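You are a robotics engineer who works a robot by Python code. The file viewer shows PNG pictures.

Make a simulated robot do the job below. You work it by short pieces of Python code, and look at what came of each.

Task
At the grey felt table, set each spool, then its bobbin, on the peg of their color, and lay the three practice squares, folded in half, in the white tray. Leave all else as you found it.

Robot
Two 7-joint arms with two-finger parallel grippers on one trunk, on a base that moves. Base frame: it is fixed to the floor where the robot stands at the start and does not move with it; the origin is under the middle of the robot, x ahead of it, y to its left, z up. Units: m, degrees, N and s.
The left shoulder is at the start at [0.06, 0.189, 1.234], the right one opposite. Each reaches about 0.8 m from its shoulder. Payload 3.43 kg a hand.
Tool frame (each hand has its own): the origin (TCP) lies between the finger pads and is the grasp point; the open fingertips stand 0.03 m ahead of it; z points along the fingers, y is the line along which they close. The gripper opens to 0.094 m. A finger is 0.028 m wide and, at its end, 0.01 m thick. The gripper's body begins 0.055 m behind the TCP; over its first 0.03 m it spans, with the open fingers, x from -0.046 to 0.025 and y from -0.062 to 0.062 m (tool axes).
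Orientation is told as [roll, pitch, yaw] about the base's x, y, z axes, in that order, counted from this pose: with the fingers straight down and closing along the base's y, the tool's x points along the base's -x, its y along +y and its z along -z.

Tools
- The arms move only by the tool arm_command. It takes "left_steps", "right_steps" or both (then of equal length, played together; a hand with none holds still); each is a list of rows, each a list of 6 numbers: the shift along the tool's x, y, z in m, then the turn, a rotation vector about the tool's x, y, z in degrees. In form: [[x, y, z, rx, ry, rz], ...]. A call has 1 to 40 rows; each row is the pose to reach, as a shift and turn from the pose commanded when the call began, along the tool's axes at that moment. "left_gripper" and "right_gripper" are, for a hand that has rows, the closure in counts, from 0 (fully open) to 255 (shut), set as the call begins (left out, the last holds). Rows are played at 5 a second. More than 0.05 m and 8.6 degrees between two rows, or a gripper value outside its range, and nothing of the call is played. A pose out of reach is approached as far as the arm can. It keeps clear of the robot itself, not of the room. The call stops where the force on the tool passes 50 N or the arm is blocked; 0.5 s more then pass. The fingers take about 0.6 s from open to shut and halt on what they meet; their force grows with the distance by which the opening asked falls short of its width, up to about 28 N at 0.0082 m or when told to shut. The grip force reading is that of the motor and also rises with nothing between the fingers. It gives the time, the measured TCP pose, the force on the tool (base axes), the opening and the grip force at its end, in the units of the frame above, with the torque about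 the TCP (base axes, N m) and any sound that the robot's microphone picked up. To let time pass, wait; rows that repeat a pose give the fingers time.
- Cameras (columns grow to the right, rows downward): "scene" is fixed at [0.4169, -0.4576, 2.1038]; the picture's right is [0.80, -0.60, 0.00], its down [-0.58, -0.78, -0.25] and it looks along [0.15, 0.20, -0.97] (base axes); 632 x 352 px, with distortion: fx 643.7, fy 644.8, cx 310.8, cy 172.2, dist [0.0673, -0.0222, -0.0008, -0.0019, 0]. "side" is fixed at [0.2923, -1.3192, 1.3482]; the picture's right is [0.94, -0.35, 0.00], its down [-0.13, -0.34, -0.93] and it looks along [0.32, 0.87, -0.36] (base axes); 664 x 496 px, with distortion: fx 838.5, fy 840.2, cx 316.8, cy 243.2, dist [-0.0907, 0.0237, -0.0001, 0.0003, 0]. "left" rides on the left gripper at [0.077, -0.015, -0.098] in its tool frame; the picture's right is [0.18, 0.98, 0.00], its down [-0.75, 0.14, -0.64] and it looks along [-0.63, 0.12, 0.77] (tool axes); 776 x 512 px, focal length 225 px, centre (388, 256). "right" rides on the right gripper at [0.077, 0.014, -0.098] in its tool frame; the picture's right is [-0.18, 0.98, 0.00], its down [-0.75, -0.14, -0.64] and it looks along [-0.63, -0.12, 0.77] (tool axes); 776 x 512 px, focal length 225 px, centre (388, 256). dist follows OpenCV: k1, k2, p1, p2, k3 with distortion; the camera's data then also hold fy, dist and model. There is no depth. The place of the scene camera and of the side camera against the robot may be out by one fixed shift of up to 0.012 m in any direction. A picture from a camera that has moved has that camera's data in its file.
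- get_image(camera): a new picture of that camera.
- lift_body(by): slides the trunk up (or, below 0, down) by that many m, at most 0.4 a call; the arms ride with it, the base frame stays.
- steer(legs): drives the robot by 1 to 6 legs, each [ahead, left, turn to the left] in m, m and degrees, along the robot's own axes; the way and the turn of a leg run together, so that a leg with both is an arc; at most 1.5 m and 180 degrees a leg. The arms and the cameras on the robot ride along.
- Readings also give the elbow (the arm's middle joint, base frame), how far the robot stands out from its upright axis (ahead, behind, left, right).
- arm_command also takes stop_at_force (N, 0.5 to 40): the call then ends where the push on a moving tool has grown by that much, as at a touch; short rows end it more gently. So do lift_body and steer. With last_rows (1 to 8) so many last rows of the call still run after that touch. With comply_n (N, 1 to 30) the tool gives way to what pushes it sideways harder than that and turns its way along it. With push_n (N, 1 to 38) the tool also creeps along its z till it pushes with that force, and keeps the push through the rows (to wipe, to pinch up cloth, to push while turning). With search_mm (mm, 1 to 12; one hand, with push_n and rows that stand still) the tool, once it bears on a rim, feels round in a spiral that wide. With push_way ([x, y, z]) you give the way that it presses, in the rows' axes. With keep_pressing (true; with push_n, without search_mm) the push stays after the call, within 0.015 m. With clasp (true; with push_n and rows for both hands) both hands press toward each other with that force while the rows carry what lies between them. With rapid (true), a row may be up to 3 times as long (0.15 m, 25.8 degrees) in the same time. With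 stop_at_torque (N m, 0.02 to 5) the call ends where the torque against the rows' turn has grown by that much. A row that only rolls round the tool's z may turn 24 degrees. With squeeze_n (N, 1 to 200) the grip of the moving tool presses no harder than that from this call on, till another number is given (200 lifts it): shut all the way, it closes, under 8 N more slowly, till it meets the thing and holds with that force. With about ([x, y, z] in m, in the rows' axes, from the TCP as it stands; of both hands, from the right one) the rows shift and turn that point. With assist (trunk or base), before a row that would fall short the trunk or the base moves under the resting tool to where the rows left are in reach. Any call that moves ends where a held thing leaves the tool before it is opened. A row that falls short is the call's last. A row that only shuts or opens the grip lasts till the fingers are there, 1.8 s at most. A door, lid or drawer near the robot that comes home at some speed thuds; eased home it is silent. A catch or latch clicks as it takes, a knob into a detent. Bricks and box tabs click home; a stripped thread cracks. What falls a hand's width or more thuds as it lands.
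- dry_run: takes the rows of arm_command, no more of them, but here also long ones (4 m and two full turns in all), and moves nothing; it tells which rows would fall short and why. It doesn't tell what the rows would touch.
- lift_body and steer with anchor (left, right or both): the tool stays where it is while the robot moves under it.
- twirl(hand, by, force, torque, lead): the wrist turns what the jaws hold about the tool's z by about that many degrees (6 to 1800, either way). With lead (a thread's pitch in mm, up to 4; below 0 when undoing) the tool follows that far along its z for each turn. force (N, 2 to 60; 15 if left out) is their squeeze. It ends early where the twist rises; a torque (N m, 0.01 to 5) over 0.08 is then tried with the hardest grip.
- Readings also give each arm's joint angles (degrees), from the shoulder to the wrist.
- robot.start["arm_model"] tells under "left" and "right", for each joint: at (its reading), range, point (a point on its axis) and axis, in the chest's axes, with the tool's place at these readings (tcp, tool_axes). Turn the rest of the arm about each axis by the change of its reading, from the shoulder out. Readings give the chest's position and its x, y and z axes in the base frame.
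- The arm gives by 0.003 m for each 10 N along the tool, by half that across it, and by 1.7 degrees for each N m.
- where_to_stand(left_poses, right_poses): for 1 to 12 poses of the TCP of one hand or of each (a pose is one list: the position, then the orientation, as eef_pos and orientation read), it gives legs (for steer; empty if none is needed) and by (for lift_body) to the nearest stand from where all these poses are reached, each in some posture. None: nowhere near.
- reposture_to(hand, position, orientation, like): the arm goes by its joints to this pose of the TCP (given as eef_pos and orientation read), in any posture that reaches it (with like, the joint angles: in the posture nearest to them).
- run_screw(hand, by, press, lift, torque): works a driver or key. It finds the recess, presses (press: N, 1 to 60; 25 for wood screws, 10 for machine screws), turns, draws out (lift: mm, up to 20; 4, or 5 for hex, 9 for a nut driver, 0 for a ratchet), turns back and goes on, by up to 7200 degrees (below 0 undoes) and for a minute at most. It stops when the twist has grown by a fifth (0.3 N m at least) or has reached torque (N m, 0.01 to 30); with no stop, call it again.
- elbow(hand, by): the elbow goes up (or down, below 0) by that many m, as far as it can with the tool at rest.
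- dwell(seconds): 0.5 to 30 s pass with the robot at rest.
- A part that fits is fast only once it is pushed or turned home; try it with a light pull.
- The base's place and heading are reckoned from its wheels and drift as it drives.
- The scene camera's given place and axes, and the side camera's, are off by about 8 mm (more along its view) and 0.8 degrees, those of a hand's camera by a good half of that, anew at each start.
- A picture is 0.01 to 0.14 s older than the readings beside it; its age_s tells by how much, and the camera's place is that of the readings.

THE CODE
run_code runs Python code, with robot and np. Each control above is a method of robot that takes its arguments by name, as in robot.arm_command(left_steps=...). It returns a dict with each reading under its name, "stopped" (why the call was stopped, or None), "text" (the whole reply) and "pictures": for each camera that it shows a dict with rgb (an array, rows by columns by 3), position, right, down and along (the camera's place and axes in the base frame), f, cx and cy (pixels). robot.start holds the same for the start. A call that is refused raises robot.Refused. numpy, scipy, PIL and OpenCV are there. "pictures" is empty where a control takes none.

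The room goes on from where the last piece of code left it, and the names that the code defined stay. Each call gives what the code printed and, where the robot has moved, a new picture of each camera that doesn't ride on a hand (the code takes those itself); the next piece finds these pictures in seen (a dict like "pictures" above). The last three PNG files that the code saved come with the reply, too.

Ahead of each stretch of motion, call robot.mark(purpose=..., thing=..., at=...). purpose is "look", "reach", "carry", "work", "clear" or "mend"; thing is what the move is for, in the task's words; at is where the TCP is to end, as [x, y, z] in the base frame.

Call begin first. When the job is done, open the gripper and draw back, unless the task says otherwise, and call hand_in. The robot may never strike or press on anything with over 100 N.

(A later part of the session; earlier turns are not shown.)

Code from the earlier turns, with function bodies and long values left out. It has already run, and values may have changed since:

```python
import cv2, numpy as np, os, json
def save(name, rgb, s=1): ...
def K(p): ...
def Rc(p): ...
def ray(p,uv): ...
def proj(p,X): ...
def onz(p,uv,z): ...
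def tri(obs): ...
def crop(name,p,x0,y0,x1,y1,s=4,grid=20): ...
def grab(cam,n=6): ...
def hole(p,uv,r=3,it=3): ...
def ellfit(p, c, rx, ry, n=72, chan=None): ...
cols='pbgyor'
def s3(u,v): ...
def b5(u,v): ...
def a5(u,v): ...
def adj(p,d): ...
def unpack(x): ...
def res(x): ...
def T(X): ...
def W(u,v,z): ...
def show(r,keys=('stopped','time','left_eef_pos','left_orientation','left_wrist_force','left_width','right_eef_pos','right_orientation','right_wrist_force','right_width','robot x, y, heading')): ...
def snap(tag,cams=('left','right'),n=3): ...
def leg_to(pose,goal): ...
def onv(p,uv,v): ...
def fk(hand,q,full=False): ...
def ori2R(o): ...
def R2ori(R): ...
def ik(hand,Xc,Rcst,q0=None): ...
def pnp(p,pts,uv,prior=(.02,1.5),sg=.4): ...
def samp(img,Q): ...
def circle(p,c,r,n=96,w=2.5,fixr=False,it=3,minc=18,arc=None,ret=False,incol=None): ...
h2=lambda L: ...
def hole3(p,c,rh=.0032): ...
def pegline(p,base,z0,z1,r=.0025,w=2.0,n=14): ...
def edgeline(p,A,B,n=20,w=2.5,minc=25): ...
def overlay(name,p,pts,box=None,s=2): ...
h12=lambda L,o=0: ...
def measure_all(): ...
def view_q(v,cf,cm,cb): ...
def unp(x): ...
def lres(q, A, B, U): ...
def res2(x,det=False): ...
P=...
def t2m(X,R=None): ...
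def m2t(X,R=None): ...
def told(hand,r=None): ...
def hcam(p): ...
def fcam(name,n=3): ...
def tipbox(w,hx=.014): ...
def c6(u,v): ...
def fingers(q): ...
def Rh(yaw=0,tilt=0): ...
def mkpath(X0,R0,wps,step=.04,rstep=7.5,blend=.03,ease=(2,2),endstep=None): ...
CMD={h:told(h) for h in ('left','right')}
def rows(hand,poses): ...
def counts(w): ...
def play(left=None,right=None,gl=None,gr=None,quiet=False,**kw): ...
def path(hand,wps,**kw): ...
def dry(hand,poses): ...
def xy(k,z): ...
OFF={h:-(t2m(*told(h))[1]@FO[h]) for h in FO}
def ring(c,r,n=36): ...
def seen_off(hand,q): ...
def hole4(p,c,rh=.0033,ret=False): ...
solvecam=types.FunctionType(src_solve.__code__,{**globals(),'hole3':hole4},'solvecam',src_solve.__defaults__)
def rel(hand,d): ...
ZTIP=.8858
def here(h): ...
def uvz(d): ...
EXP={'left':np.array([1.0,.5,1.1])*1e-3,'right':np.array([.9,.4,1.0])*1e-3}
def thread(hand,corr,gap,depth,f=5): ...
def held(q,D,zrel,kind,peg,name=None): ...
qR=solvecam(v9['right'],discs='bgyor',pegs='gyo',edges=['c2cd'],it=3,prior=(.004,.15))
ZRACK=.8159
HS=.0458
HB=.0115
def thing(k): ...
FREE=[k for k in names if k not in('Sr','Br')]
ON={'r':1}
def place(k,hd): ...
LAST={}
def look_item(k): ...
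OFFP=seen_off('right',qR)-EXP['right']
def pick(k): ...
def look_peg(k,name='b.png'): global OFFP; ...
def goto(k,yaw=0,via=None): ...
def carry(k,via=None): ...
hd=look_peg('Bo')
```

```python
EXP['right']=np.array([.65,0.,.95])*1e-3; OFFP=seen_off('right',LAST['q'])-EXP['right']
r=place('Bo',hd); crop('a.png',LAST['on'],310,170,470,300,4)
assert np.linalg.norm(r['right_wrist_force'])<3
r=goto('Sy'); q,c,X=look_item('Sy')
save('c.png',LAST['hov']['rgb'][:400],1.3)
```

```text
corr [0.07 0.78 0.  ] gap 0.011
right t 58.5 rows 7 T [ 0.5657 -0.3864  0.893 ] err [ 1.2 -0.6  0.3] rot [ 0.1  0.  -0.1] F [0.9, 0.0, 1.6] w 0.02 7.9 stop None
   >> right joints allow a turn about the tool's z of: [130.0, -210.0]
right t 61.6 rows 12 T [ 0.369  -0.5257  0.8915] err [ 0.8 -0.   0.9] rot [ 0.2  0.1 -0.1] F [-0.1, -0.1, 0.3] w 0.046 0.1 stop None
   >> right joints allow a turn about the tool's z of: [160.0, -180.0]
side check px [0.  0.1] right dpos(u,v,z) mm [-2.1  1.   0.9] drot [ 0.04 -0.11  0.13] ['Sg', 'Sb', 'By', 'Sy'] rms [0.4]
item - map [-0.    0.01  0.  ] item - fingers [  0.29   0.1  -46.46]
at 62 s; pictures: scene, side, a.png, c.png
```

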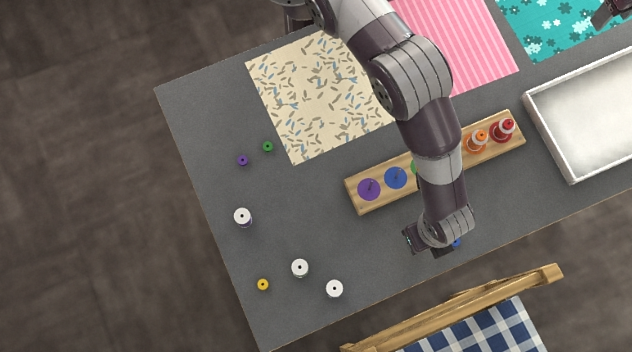

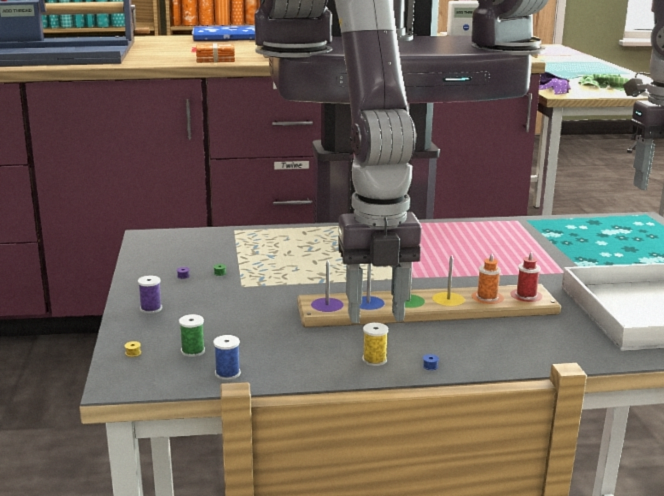

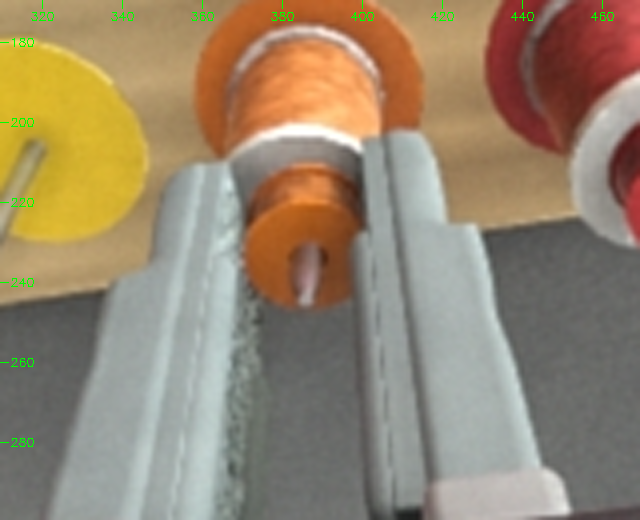

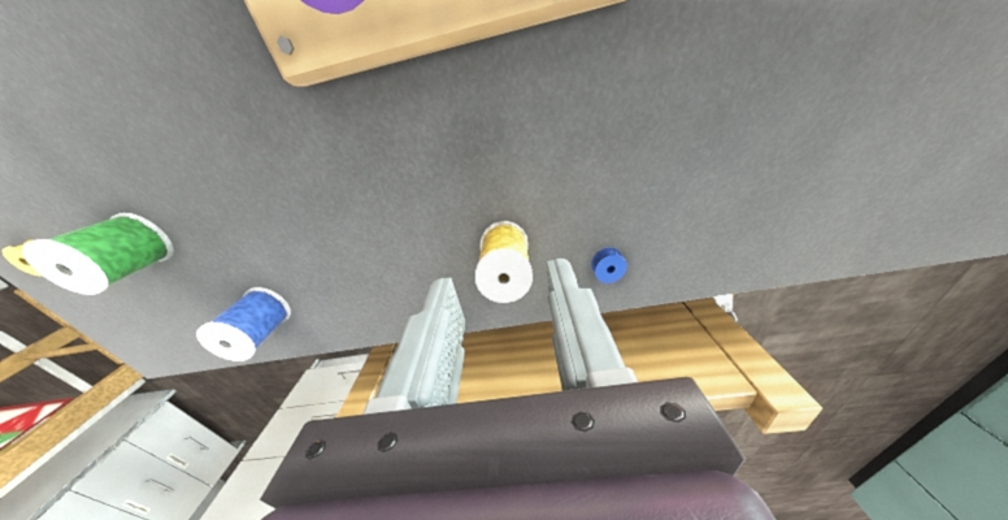

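```python
pick('Sy'); carry('Sy'); hd=look_peg('Sy')
```

```text
>> right joints allow a turn about the tool's z of: [160.0, -180.0]
right t 64.4 rows 1 T [ 0.3698 -0.5258  0.8439] err [ 1.  -0.3  0.9] rot [ 0.3  0.1 -0.1] F [0.2, -0.2, 0.0] w 0.0307 8.1 stop None
   >> left_mean force: [-0.45, -0.21, 0.26]
   >> right_mean force: [0.17, -0.09, -0.06]
   >> right joints allow a turn about the tool's z of: [160.0, -180.0]
right t 66.6 rows 9 T [ 0.5052 -0.3857  0.9407] err [1.1 0.2 0.3] rot [ 0.   0.1 -0.1] F [0.3, 0.0, -0.3] w 0.0307 8.2 stop None
   >> right joints allow a turn about the tool's z of: [140.0, -200.0]
right dpos(u,v,z) mm [-1.8  0.1  0.3] drot [-0.04  0.2   0.  ] ['Dp1.0', 'Db1.0', 'Dg0.9', 'Dy0.9', 'Do0.7', 'Dr0.7', 'pp14', 'pb13', 'pg13', 'c2cd', 'c1cd'] rms [0.2, 0.2, 0.2, 0.4, 0.3, 0.3, 0.7, 0.5, 0.5, 0.5, 0.3]
hole px [386.65 256.27] by grasp height [ 0.01 -0.45 56.64] | by side [ 0.03 -0.31 56.81] side du px -0.07 | bottom [-0.2   0.09 11.13] 0.88 | in fingers [-0.4 -0.1 -1.2]
at 67 s; pictures: scene, side, b.png
```

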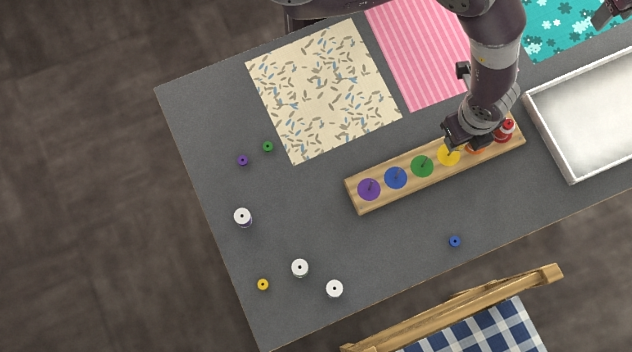

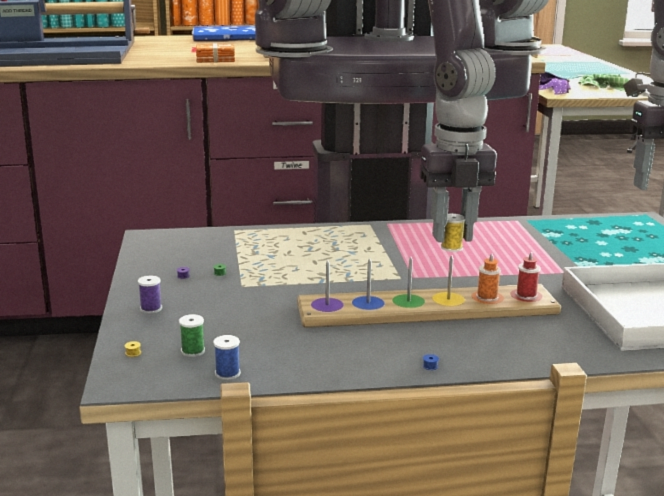

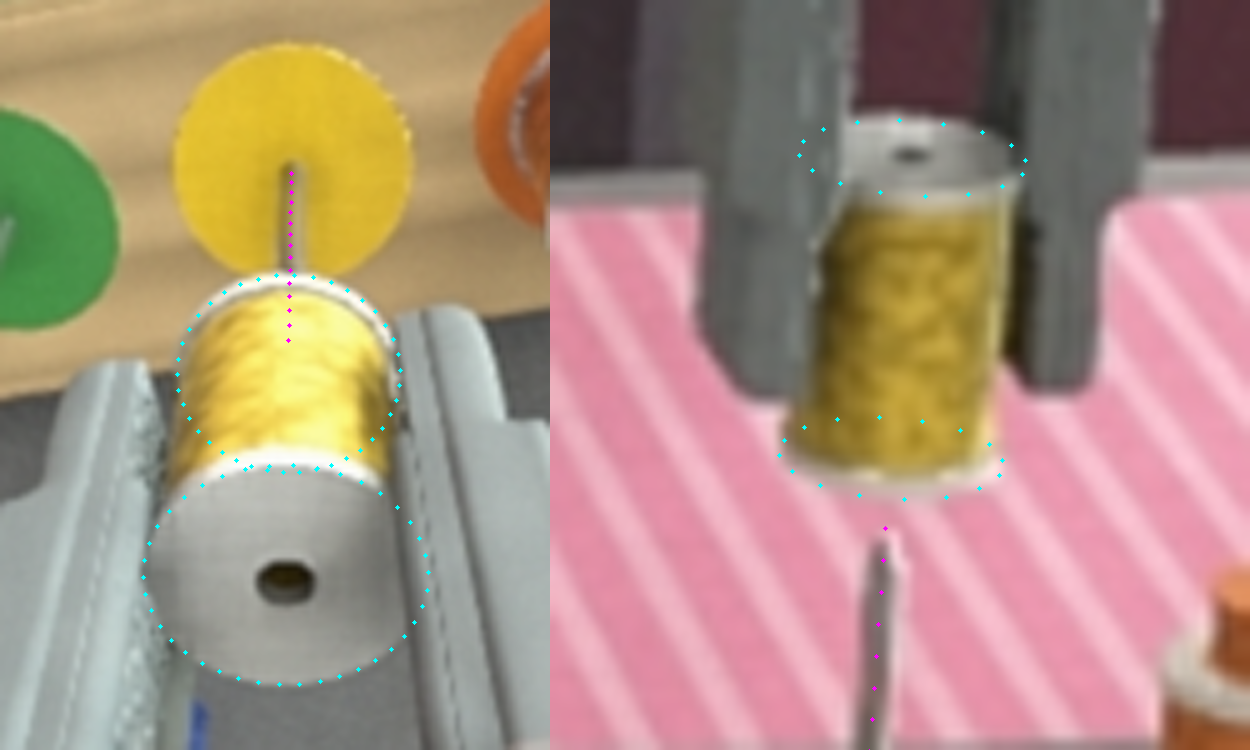

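```python
r=place('Sy',hd); crop('a.png',LAST['on'],310,170,470,300,4)
assert np.linalg.norm(r['right_wrist_force'])<3
r=goto('By'); q,c,X=look_item('By')
save('c.png',LAST['hov']['rgb'][:400],1.3)
```

```text
corr [0.09 0.15 0.  ] gap 0.0109
right t 70.4 rows 17 T [ 0.5053 -0.3859  0.8597] err [ 0.5 -0.4  0.1] rot [ 0.1  0.  -0. ] F [0.0, -0.2, -0.1] w 0.0307 8.3 stop None
   >> right joints allow a turn about the tool's z of: [140.0, -200.0]
right t 74.8 rows 19 T [ 0.0532 -0.4749  0.8657] err [-0.1  0.2  1.1] rot [-0.  -0.1 -0. ] F [-0.1, -0.6, -0.1] w 0.0396 0.0 stop None
   >> right joints allow a turn about the tool's z of: [200.0, -140.0]
side check px [-0.  -0.1] right dpos(u,v,z) mm [-0.2  0.9  0.4] drot [-0.06 -0.07 -0.22] ['Sg', 'Sb', 'By'] rms [0.3]
item - map [-0.01  0.    0.  ] item - fingers [ -0.17   0.38 -54.46]
at 75 s; pictures: scene, side, a.png, c.png
```

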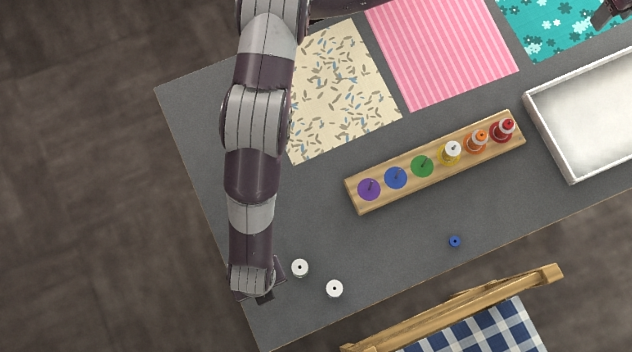

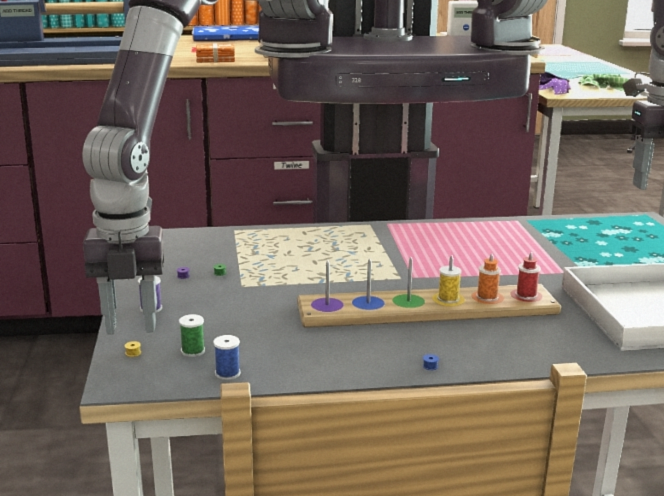

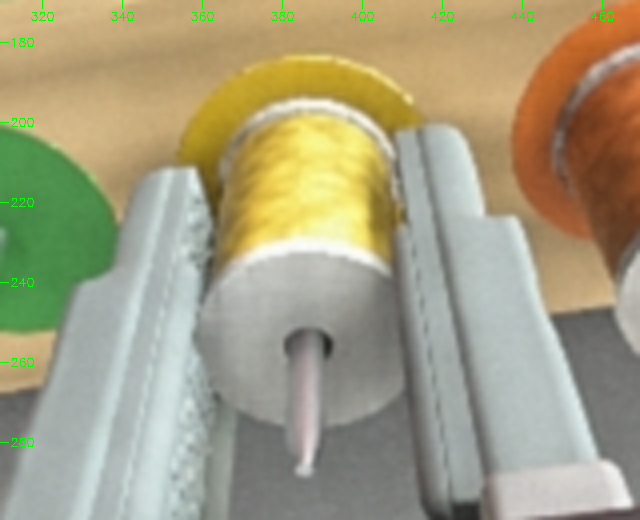

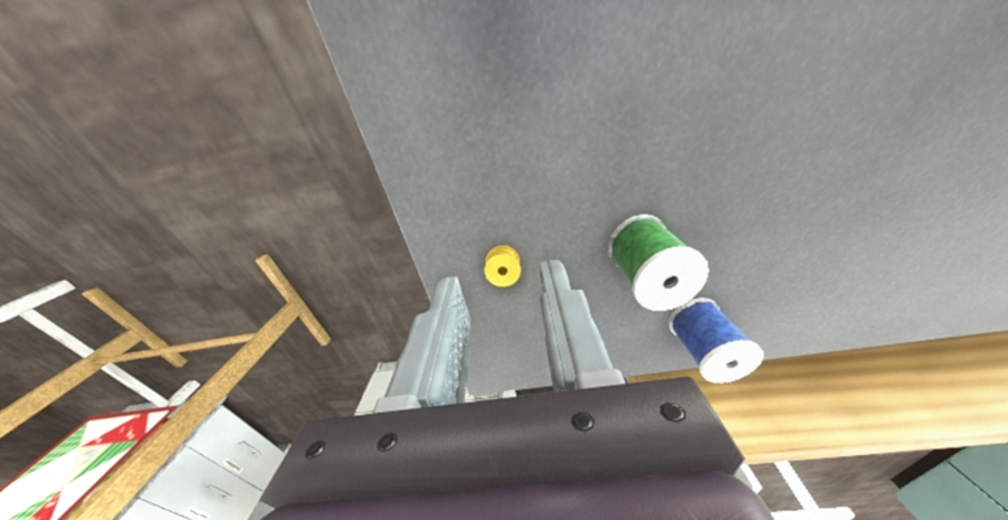

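```python
EXP['right']=np.array([.7,-.15,.7])*1e-3
pick('By'); carry('By'); hd=look_peg('By')
```

```text
>> right joints allow a turn about the tool's z of: [200.0, -140.0]
right t 78.6 rows 1 T [ 0.0528 -0.4739  0.8316] err [0.6 0.4 0.5] rot [-0.  0. -0.] F [-0.1, -0.5, -0.2] w 0.0192 8.2 stop None
   >> left_mean force: [-0.56, -0.22, 0.09]
   >> right_mean force: [0.2, -0.39, -0.15]
   >> right joints allow a turn about the tool's z of: [200.0, -140.0]
right t 82.8 rows 16 T [ 0.5053 -0.3858  0.9271] err [ 0.9 -0.1 -0. ] rot [-0.  -0.1  0.1] F [0.0, -0.9, -0.5] w 0.0192 7.7 stop None
   >> right joints allow a turn about the tool's z of: [140.0, -200.0]
right dpos(u,v,z) mm [-1.4  0.7  0.4] drot [-0.08  0.16  0.03] ['Dp1.0', 'Db1.0', 'Dg0.9', 'Dy0.7', 'Do0.7', 'Dr0.7', 'pp14', 'pb12', 'pg14', 'c1cd'] rms [0.2, 0.2, 0.2, 0.2, 0.3, 0.3, 0.5, 0.7, 0.5, 0.3]
hole px [386.84 234.22] by grasp height [ 0.67  0.55 21.94] | by side [ 0.61  0.24 21.47] side du px 0.53 | bottom [ 0.45  0.1  10.2 ] 0.88 | in fingers [-0.3 -0.  20.6]
at 83 s; pictures: scene, side, b.png
```

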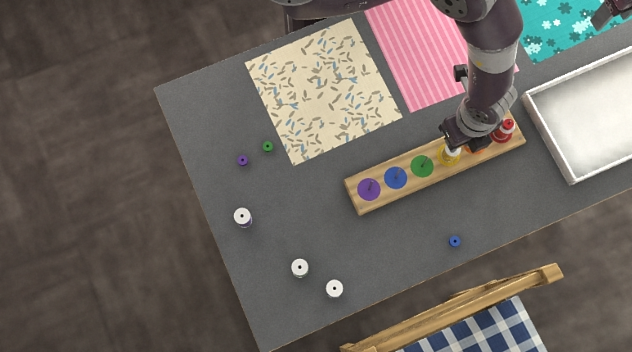

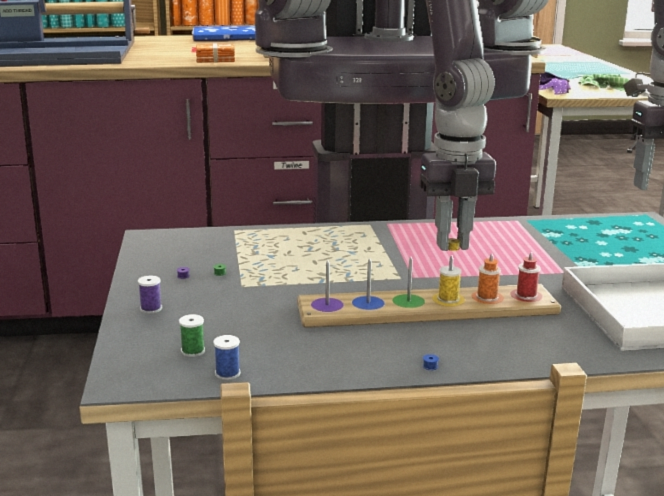

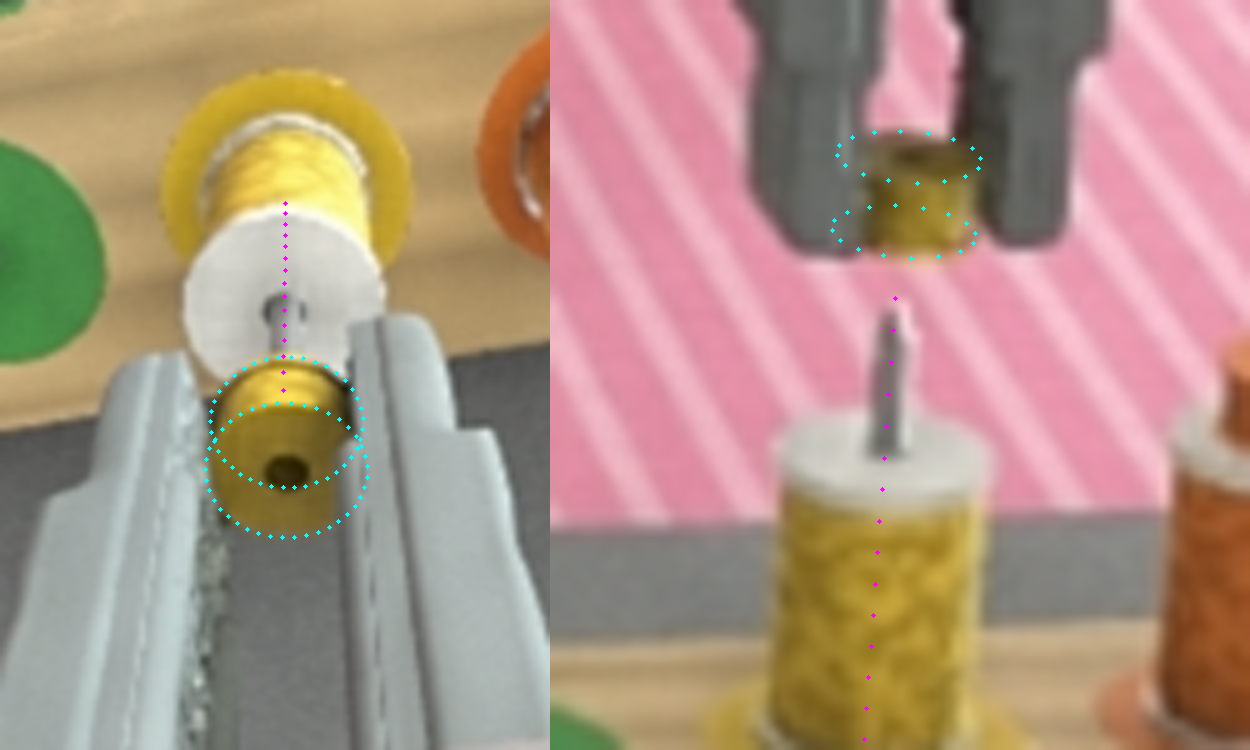

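```python
r=place('By',hd); crop('a.png',LAST['on'],310,170,470,300,4)
assert np.linalg.norm(r['right_wrist_force'])<3
r=goto('Sg'); q,c,X=look_item('Sg')
save('c.png',LAST['hov']['rgb'][:400],1.3)
```

```text
corr [-0.54 -0.25  0.  ] gap 0.0102
right t 85.1 rows 7 T [ 0.5051 -0.3863  0.894 ] err [ 0.9 -0.5  1.2] rot [-0.  -0.1 -0. ] F [0.4, -0.4, -0.4] w 0.0192 8.5 stop stopped in row 7 (right hand): the force on the tool changed by as much as was asked; the commanded pose now lies on the row's line, as far along as the tool got
   >> right joints allow a turn about the tool's z of: [140.0, -200.0]
   >> stopped in row 7 (right hand): the force on the tool changed by as much as was asked; the commanded pose now lies on the row's line, as far along as the tool got
Traceback (most recent call last):
  File "code32", line 2, in <module>
    r=place('By',hd); crop('a.png',LAST['on'],310,170,470,300,4)
  File "code23", line 14, in place
    assert r['stopped'] is None, 'stopped'
           ^^^^^^^^^^^^^^^^^^^^
AssertionError: stopped
at 85 s; pictures: scene, side
```

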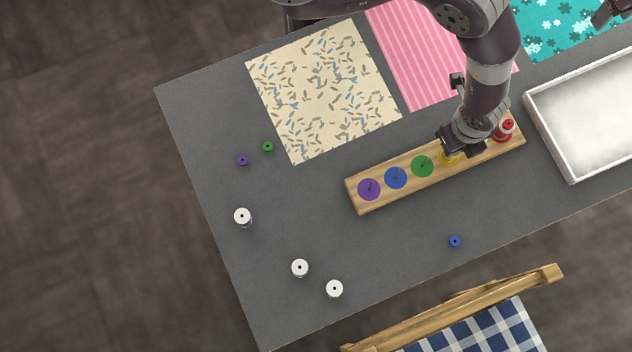

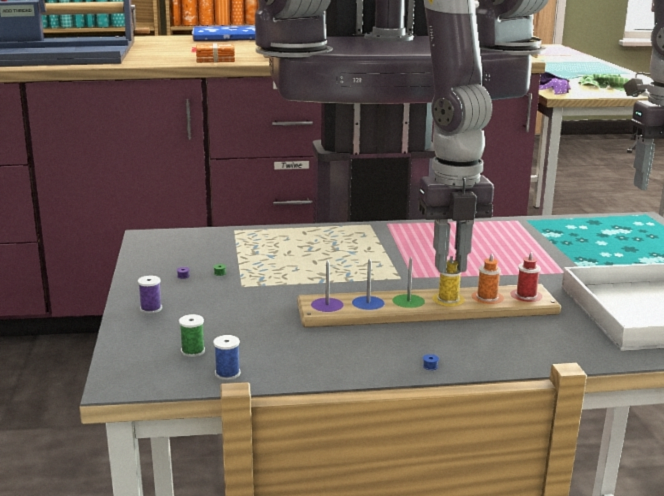

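```python
p=grab('right',2); crop('a.png',p,310,170,470,300,5); D=fcam('side',3); crop('b.png',D,410,225,550,315,9)
CMD['right']=(told('right')[0]-EXP['right'],m2t(np.zeros(3),Rh())[1])
```

```text
at 85 s; pictures: a.png, b.png
```

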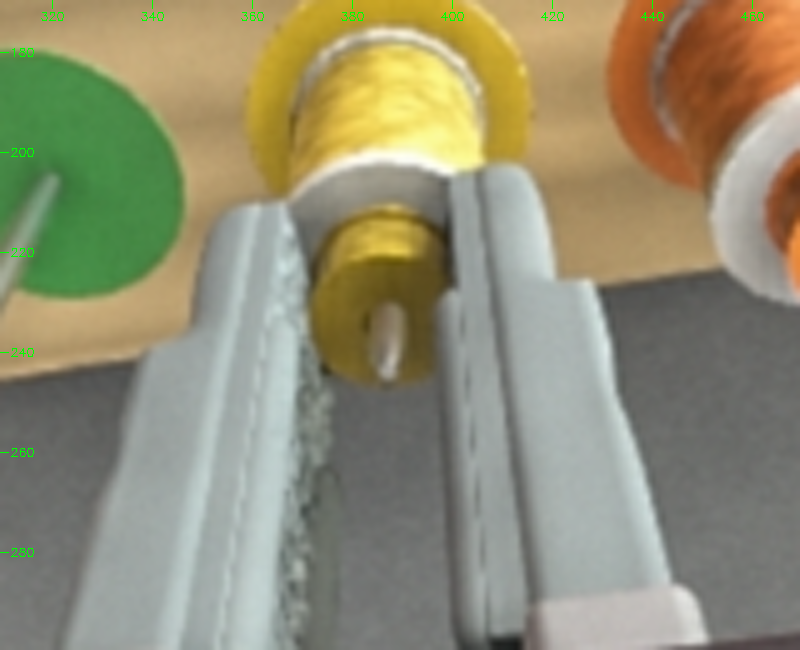

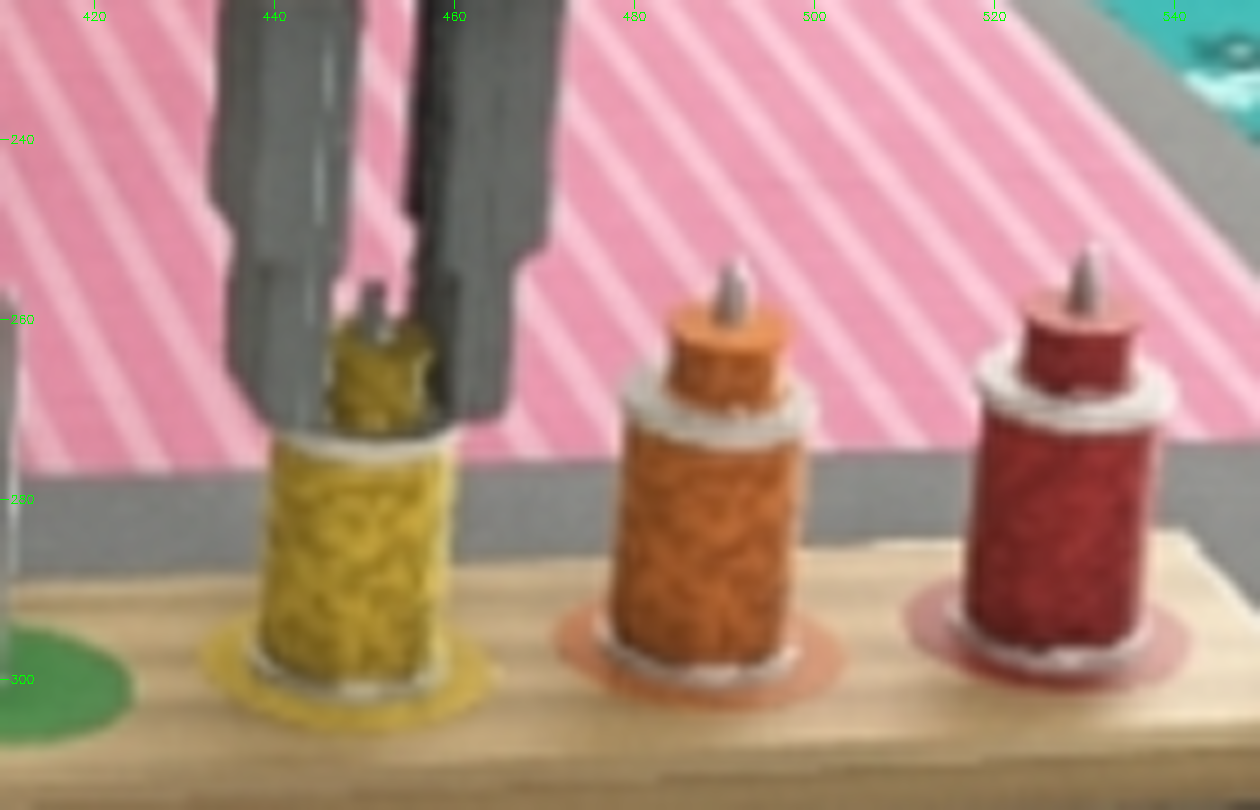

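```python
ON['y']=2
def place(k,hd):
    peg='D'+k[1]; c=hd['top'].copy()
    if hd.get('botq',0)>.6 and np.linalg.norm((hd['bot']-c)[:2])<.0015: c[:2]=(c[:2]+hd['bot'][:2])/2
    corr=P[peg]-c; corr[2]=0; zb=hd['top'][2]-(HS if k[0]=='S' else HB)
    depth=zb-(ZRACK+(0 if k[0]=='S' else HS)+.0014); print('corr',uvz(corr),'gap',round(zb-ZTIP,4))
    assert np.linalg.norm(corr)<.005 and .004<zb-ZTIP<.02
    tgt=told('right')[0]+corr-[0,0,depth]
    robot.mark(purpose='carry',thing=thing(k),at=tgt.round(3).tolist())
    r=thread('right',corr,zb-ZTIP,depth)
    p=grab('right',1); p['cam']='right'; p['state']=r; LAST['on']=p
    if r['stopped']: CMD['right']=(told('right')[0]-EXP['right'],m2t(np.zeros(3),Rh())[1])
    assert told('right')[0][2]-tgt[2]<.002, 'stopped short'
    ON[k[1]]=1 if k[0]=='S' else 2
    return r
r=goto('Sg'); q,c,X=look_item('Sg')
save('c.png',LAST['hov']['rgb'][:400],1.3)
```

```text
right t 89.0 rows 15 T [ 0.1319 -0.4767  0.8921] err [-0.2  0.8  1.5] rot [0.1 0.  0.1] F [0.4, -0.4, 0.0] w 0.0463 0.1 stop None
   >> right joints allow a turn about the tool's z of: [190.0, -150.0]
side check px [-0.1  0.1] right dpos(u,v,z) mm [-0.7  0.8  0.7] drot [-0.01 -0.06 -0.05] ['Bb', 'Sg'] rms [0.1]
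item - map [ 0.01 -0.01  0.  ] item - fingers [  0.3   -0.29 -46.62]
at 89 s; pictures: scene, side, c.png
```

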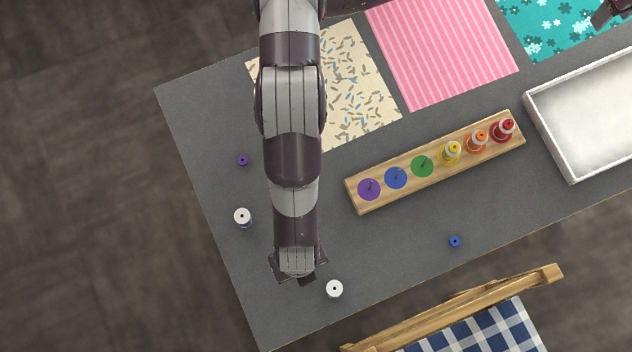

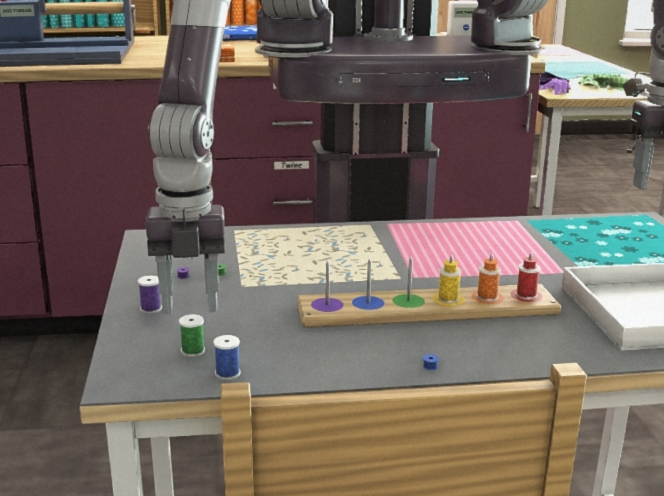

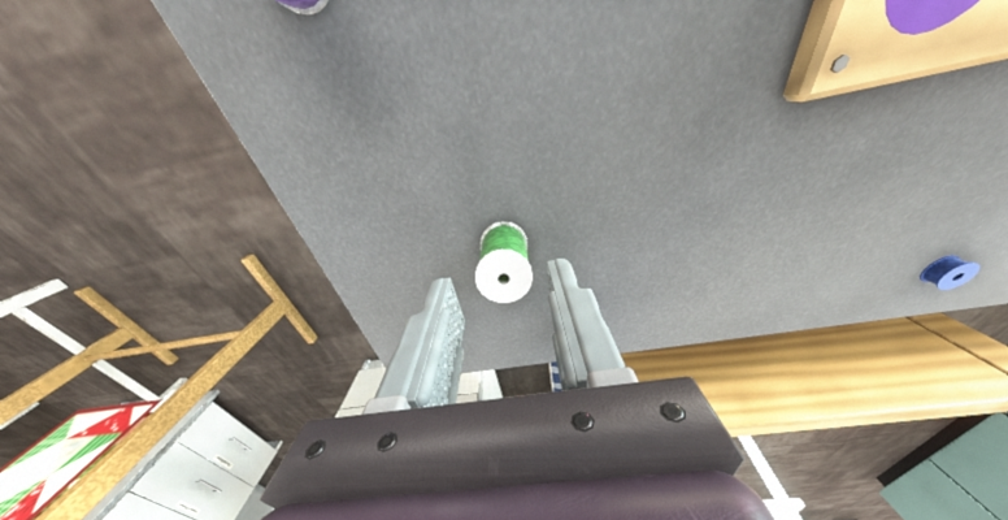

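```python
pick('Sg'); carry('Sg'); hd=look_peg('Sg')
```

```text
>> right joints allow a turn about the tool's z of: [190.0, -150.0]
right t 92.2 rows 1 T [ 0.1316 -0.4762  0.845 ] err [0.3 0.7 1.3] rot [0.1 0.1 0.1] F [0.4, -0.2, -0.1] w 0.0303 8.5 stop None
   >> left_mean force: [-0.31, -0.16, 0.48]
   >> right_mean force: [0.35, -0.44, -0.07]
   >> right joints allow a turn about the tool's z of: [190.0, -150.0]
right t 95.5 rows 12 T [ 0.4451 -0.3864  0.9415] err [ 1.3 -0.   1. ] rot [0.1 0.  0.1] F [0.0, -0.2, -0.3] w 0.0303 9.0 stop None
   >> right joints allow a turn about the tool's z of: [150.0, -190.0]
right dpos(u,v,z) mm [-1.5  0.8  0.4] drot [-0.01  0.14  0.02] ['Dp1.0', 'Db0.9', 'Dg0.9', 'Dy0.7', 'Do0.8', 'Dr0.7', 'pp14', 'pb14', 'c1cd'] rms [0.2, 0.2, 0.2, 0.3, 0.3, 0.3, 0.5, 0.4, 0.2]
hole px [386.59 255.04] by grasp height [ 0.39  0.34 56.74] | by side [ 0.38  0.3  56.68] side du px 0.0 | bottom [ 0.47  0.68 11.11] 0.88 | in fingers [-0.2 -0.1 -0.5]
at 96 s; pictures: scene, side, b.png
```

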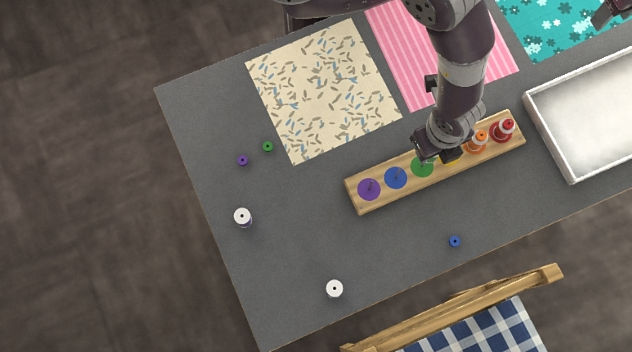

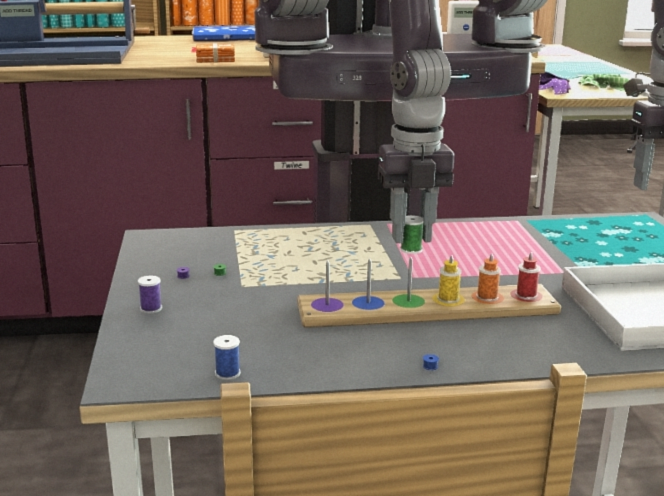

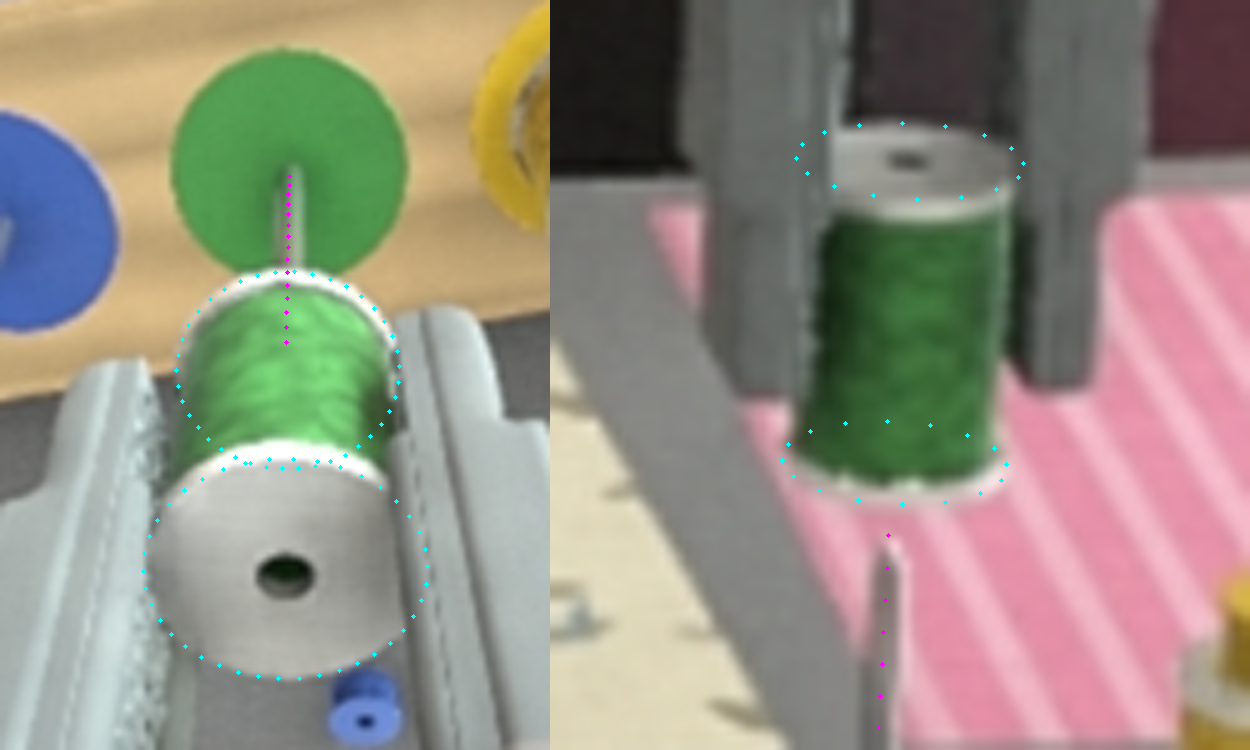

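```python
r=place('Sg',hd); crop('a.png',LAST['on'],310,170,470,300,4)
assert np.linalg.norm(r['right_wrist_force'])<3
r=goto('Bg',via=[(W(.25,-.30,.94),None,.06)]); q,c,X=look_item('Bg')
save('c.png',LAST['hov']['rgb'][:400],1.3)
```

```text
corr [-0.43 -0.5   0.  ] gap 0.0109
right t 99.2 rows 16 T [ 0.4443 -0.3863  0.8619] err [0.3 0.4 0.5] rot [-0.   0.   0.1] F [0.2, -0.1, -0.2] w 0.0303 8.9 stop None
   >> right joints allow a turn about the tool's z of: [150.0, -190.0]
right t 103.8 rows 15 T [ 0.1717 -0.2185  0.8648] err [0.7 0.5 0.3] rot [0.1 0.2 0.1] F [0.3, -0.1, -0.4] w 0.0403 0.1 stop None
   >> right joints allow a turn about the tool's z of: [210.0, -130.0]
side check px [ 0. -0.] right dpos(u,v,z) mm [0.2 0.2 0.5] drot [-0.05 -0.06 -0.05] ['Bg', 'c1cd', 'c1da'] rms [0.2, 0.5, 0.1]
item - map [-0.02 -0.03  0.  ] item - fingers [ -1.62   0.25 -53.74]
at 104 s; pictures: scene, side, a.png, c.png
```

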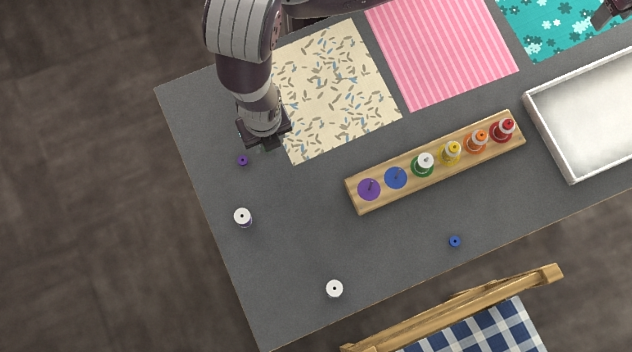

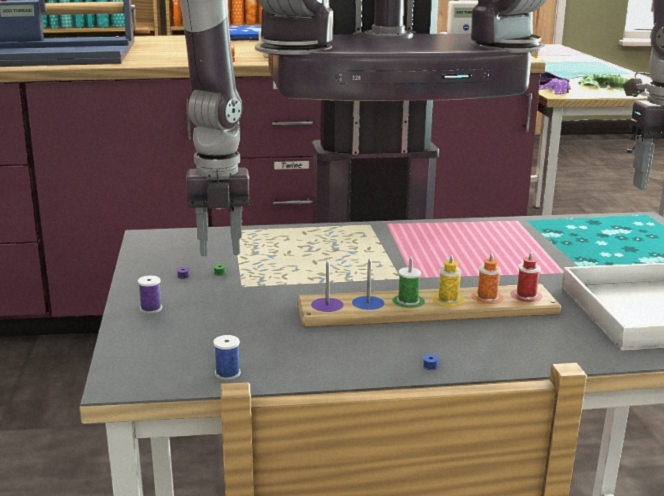

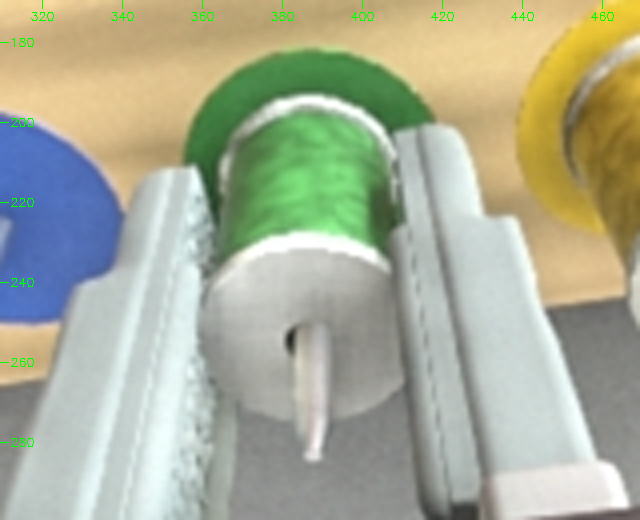

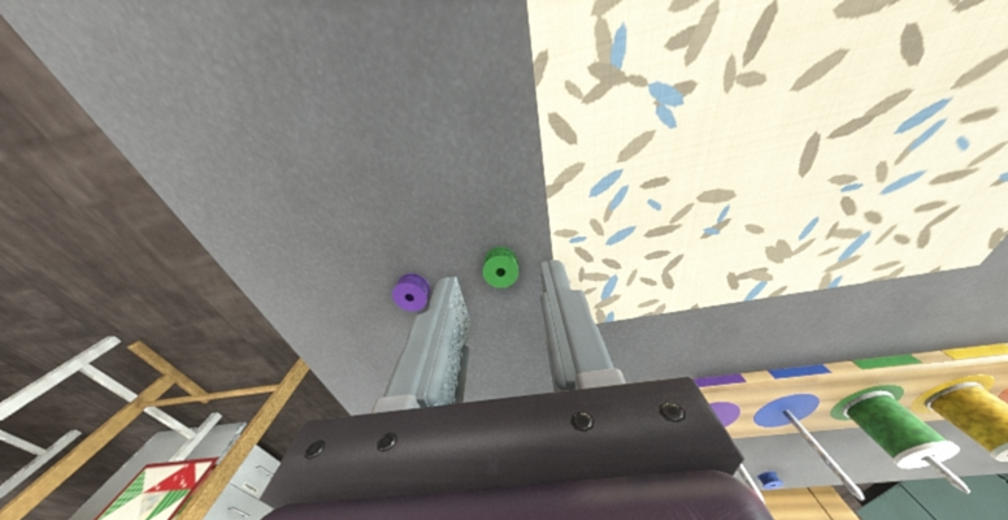

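```python
def pick(k):
    c,X=LAST['c'],LAST['X']; zg=.845 if k[0]=='S' else .8324
    d=np.r_[(c-X)[:2],zg-X[2]]; assert np.linalg.norm(d[:2])<.005,d
    t=told('right')[0]+d-EXP['right']; X0,R0=CMD['right']
    robot.mark(purpose='reach',thing=thing(k),at=t.round(3).tolist())
    ps=mkpath(X0,R0,[(t,None)],step=.02)
    ps=[(np.r_[X0[:2]+(t-X0)[:2]*min(1,(i+1)/2),p[0][2]],p[1]) for i,p in enumerate(ps)]
    r=play(right=ps,quiet=True,gr=.031 if k[0]=='B' else None); assert r['stopped'] is None
    r=play(right=[CMD['right']],gr=0,squeeze_n=10)
    w=r['right_width']; assert abs(w-(.0308 if k[0]=='S' else .0196))<.002,w
    zf=zg+(told('right')[0][2]-t[2]-EXP['right'][2])
    LAST['zrel']=zf-P[k][2]; LAST['held']=k[0]; FREE.remove(k)
EXP['right']=np.array([.6,.15,.7])*1e-3
pick('Bg'); carry('Bg',via=[(W(.24,-.29,.937),None,.06)]); hd=look_peg('Bg')
```

```text
>> right joints allow a turn about the tool's z of: [360.0, -290.0]
right t 106.6 rows 1 T [ 0.1701 -0.2183  0.8313] err [0.5 0.1 0.4] rot [ 0.2 -0.  -0. ] F [0.1, -0.5, 0.0] w 0.0192 8.6 stop None
   >> left_mean force: [-0.08, 0.26, 0.35]
   >> right_mean force: [0.41, -0.32, 0.05]
   >> right joints allow a turn about the tool's z of: [360.0, -290.0]
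right t 110.0 rows 12 T [ 0.444  -0.3865  0.9282] err [0.1 0.3 0.9] rot [ 0.1 -0.1  0.1] F [0.3, -0.5, -0.2] w 0.0192 8.7 stop None
   >> right joints allow a turn about the tool's z of: [150.0, -190.0]
right dpos(u,v,z) mm [-1.3  0.6  0. ] drot [0.03 0.16 0.04] ['Dp1.0', 'Db0.9', 'Dg0.7', 'Dy0.7', 'Do0.8', 'Dr0.6', 'pp13', 'pb14', 'c1cd'] rms [0.2, 0.2, 0.3, 0.3, 0.3, 0.4, 0.5, 0.6, 0.2]
hole px [386.84 234.49] by grasp height [-0.3   0.07 22.53] | by side [-0.33 -0.06 22.33] side du px 0.52 | bottom [-0.4  -0.29 10.93] 0.86 | in fingers [-0.4 -0.  20.3]
at 110 s; pictures: scene, side, b.png
```

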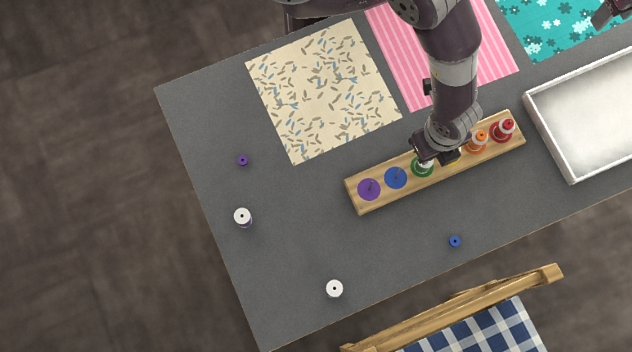

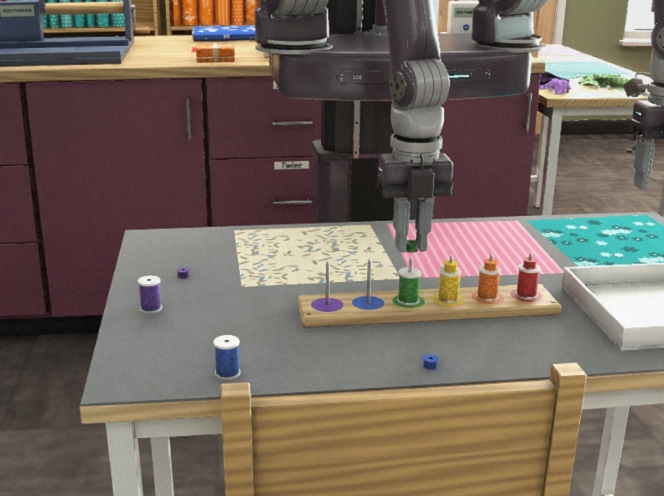

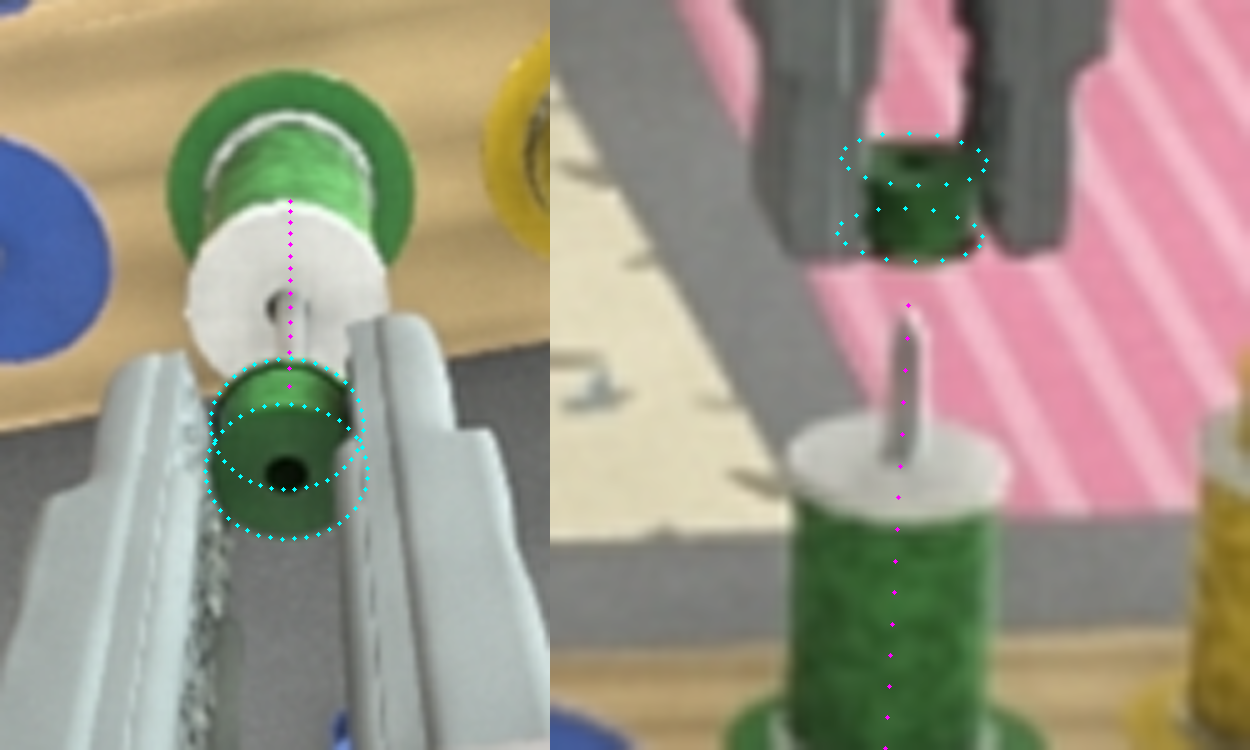

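```python
r=place('Bg',hd); crop('a.png',LAST['on'],310,170,470,300,4)
assert np.linalg.norm(r['right_wrist_force'])<3
r=goto('Sb'); q,c,X=look_item('Sb')
save('c.png',LAST['hov']['rgb'][:400],1.3)
```

```text
corr [0.36 0.14 0.  ] gap 0.0109
right t 111.8 rows 7 T [ 0.4443 -0.386   0.8951] err [0.6 0.5 1.2] rot [ 0.1 -0.2 -0. ] F [1.3, -1.0, 0.5] w 0.0192 8.3 stop None
   >> right joints allow a turn about the tool's z of: [150.0, -190.0]
right t 115.2 rows 13 T [ 0.1764 -0.5398  0.8916] err [-0.2  1.1  1. ] rot [0.1 0.  0.1] F [0.5, 0.1, -0.1] w 0.0461 0.1 stop None
   >> right joints allow a turn about the tool's z of: [180.0, -150.0]
side check px [ 0.4 -0. ] right dpos(u,v,z) mm [-1.1  1.   1.6] drot [-0.   -0.07 -0.06] ['Bb', 'Sb'] rms [0.1]
item - map [ 0.01 -0.01  0.  ] item - fingers [  0.62  -0.72 -47.34]
at 115 s; pictures: scene, side, a.png, c.png
```

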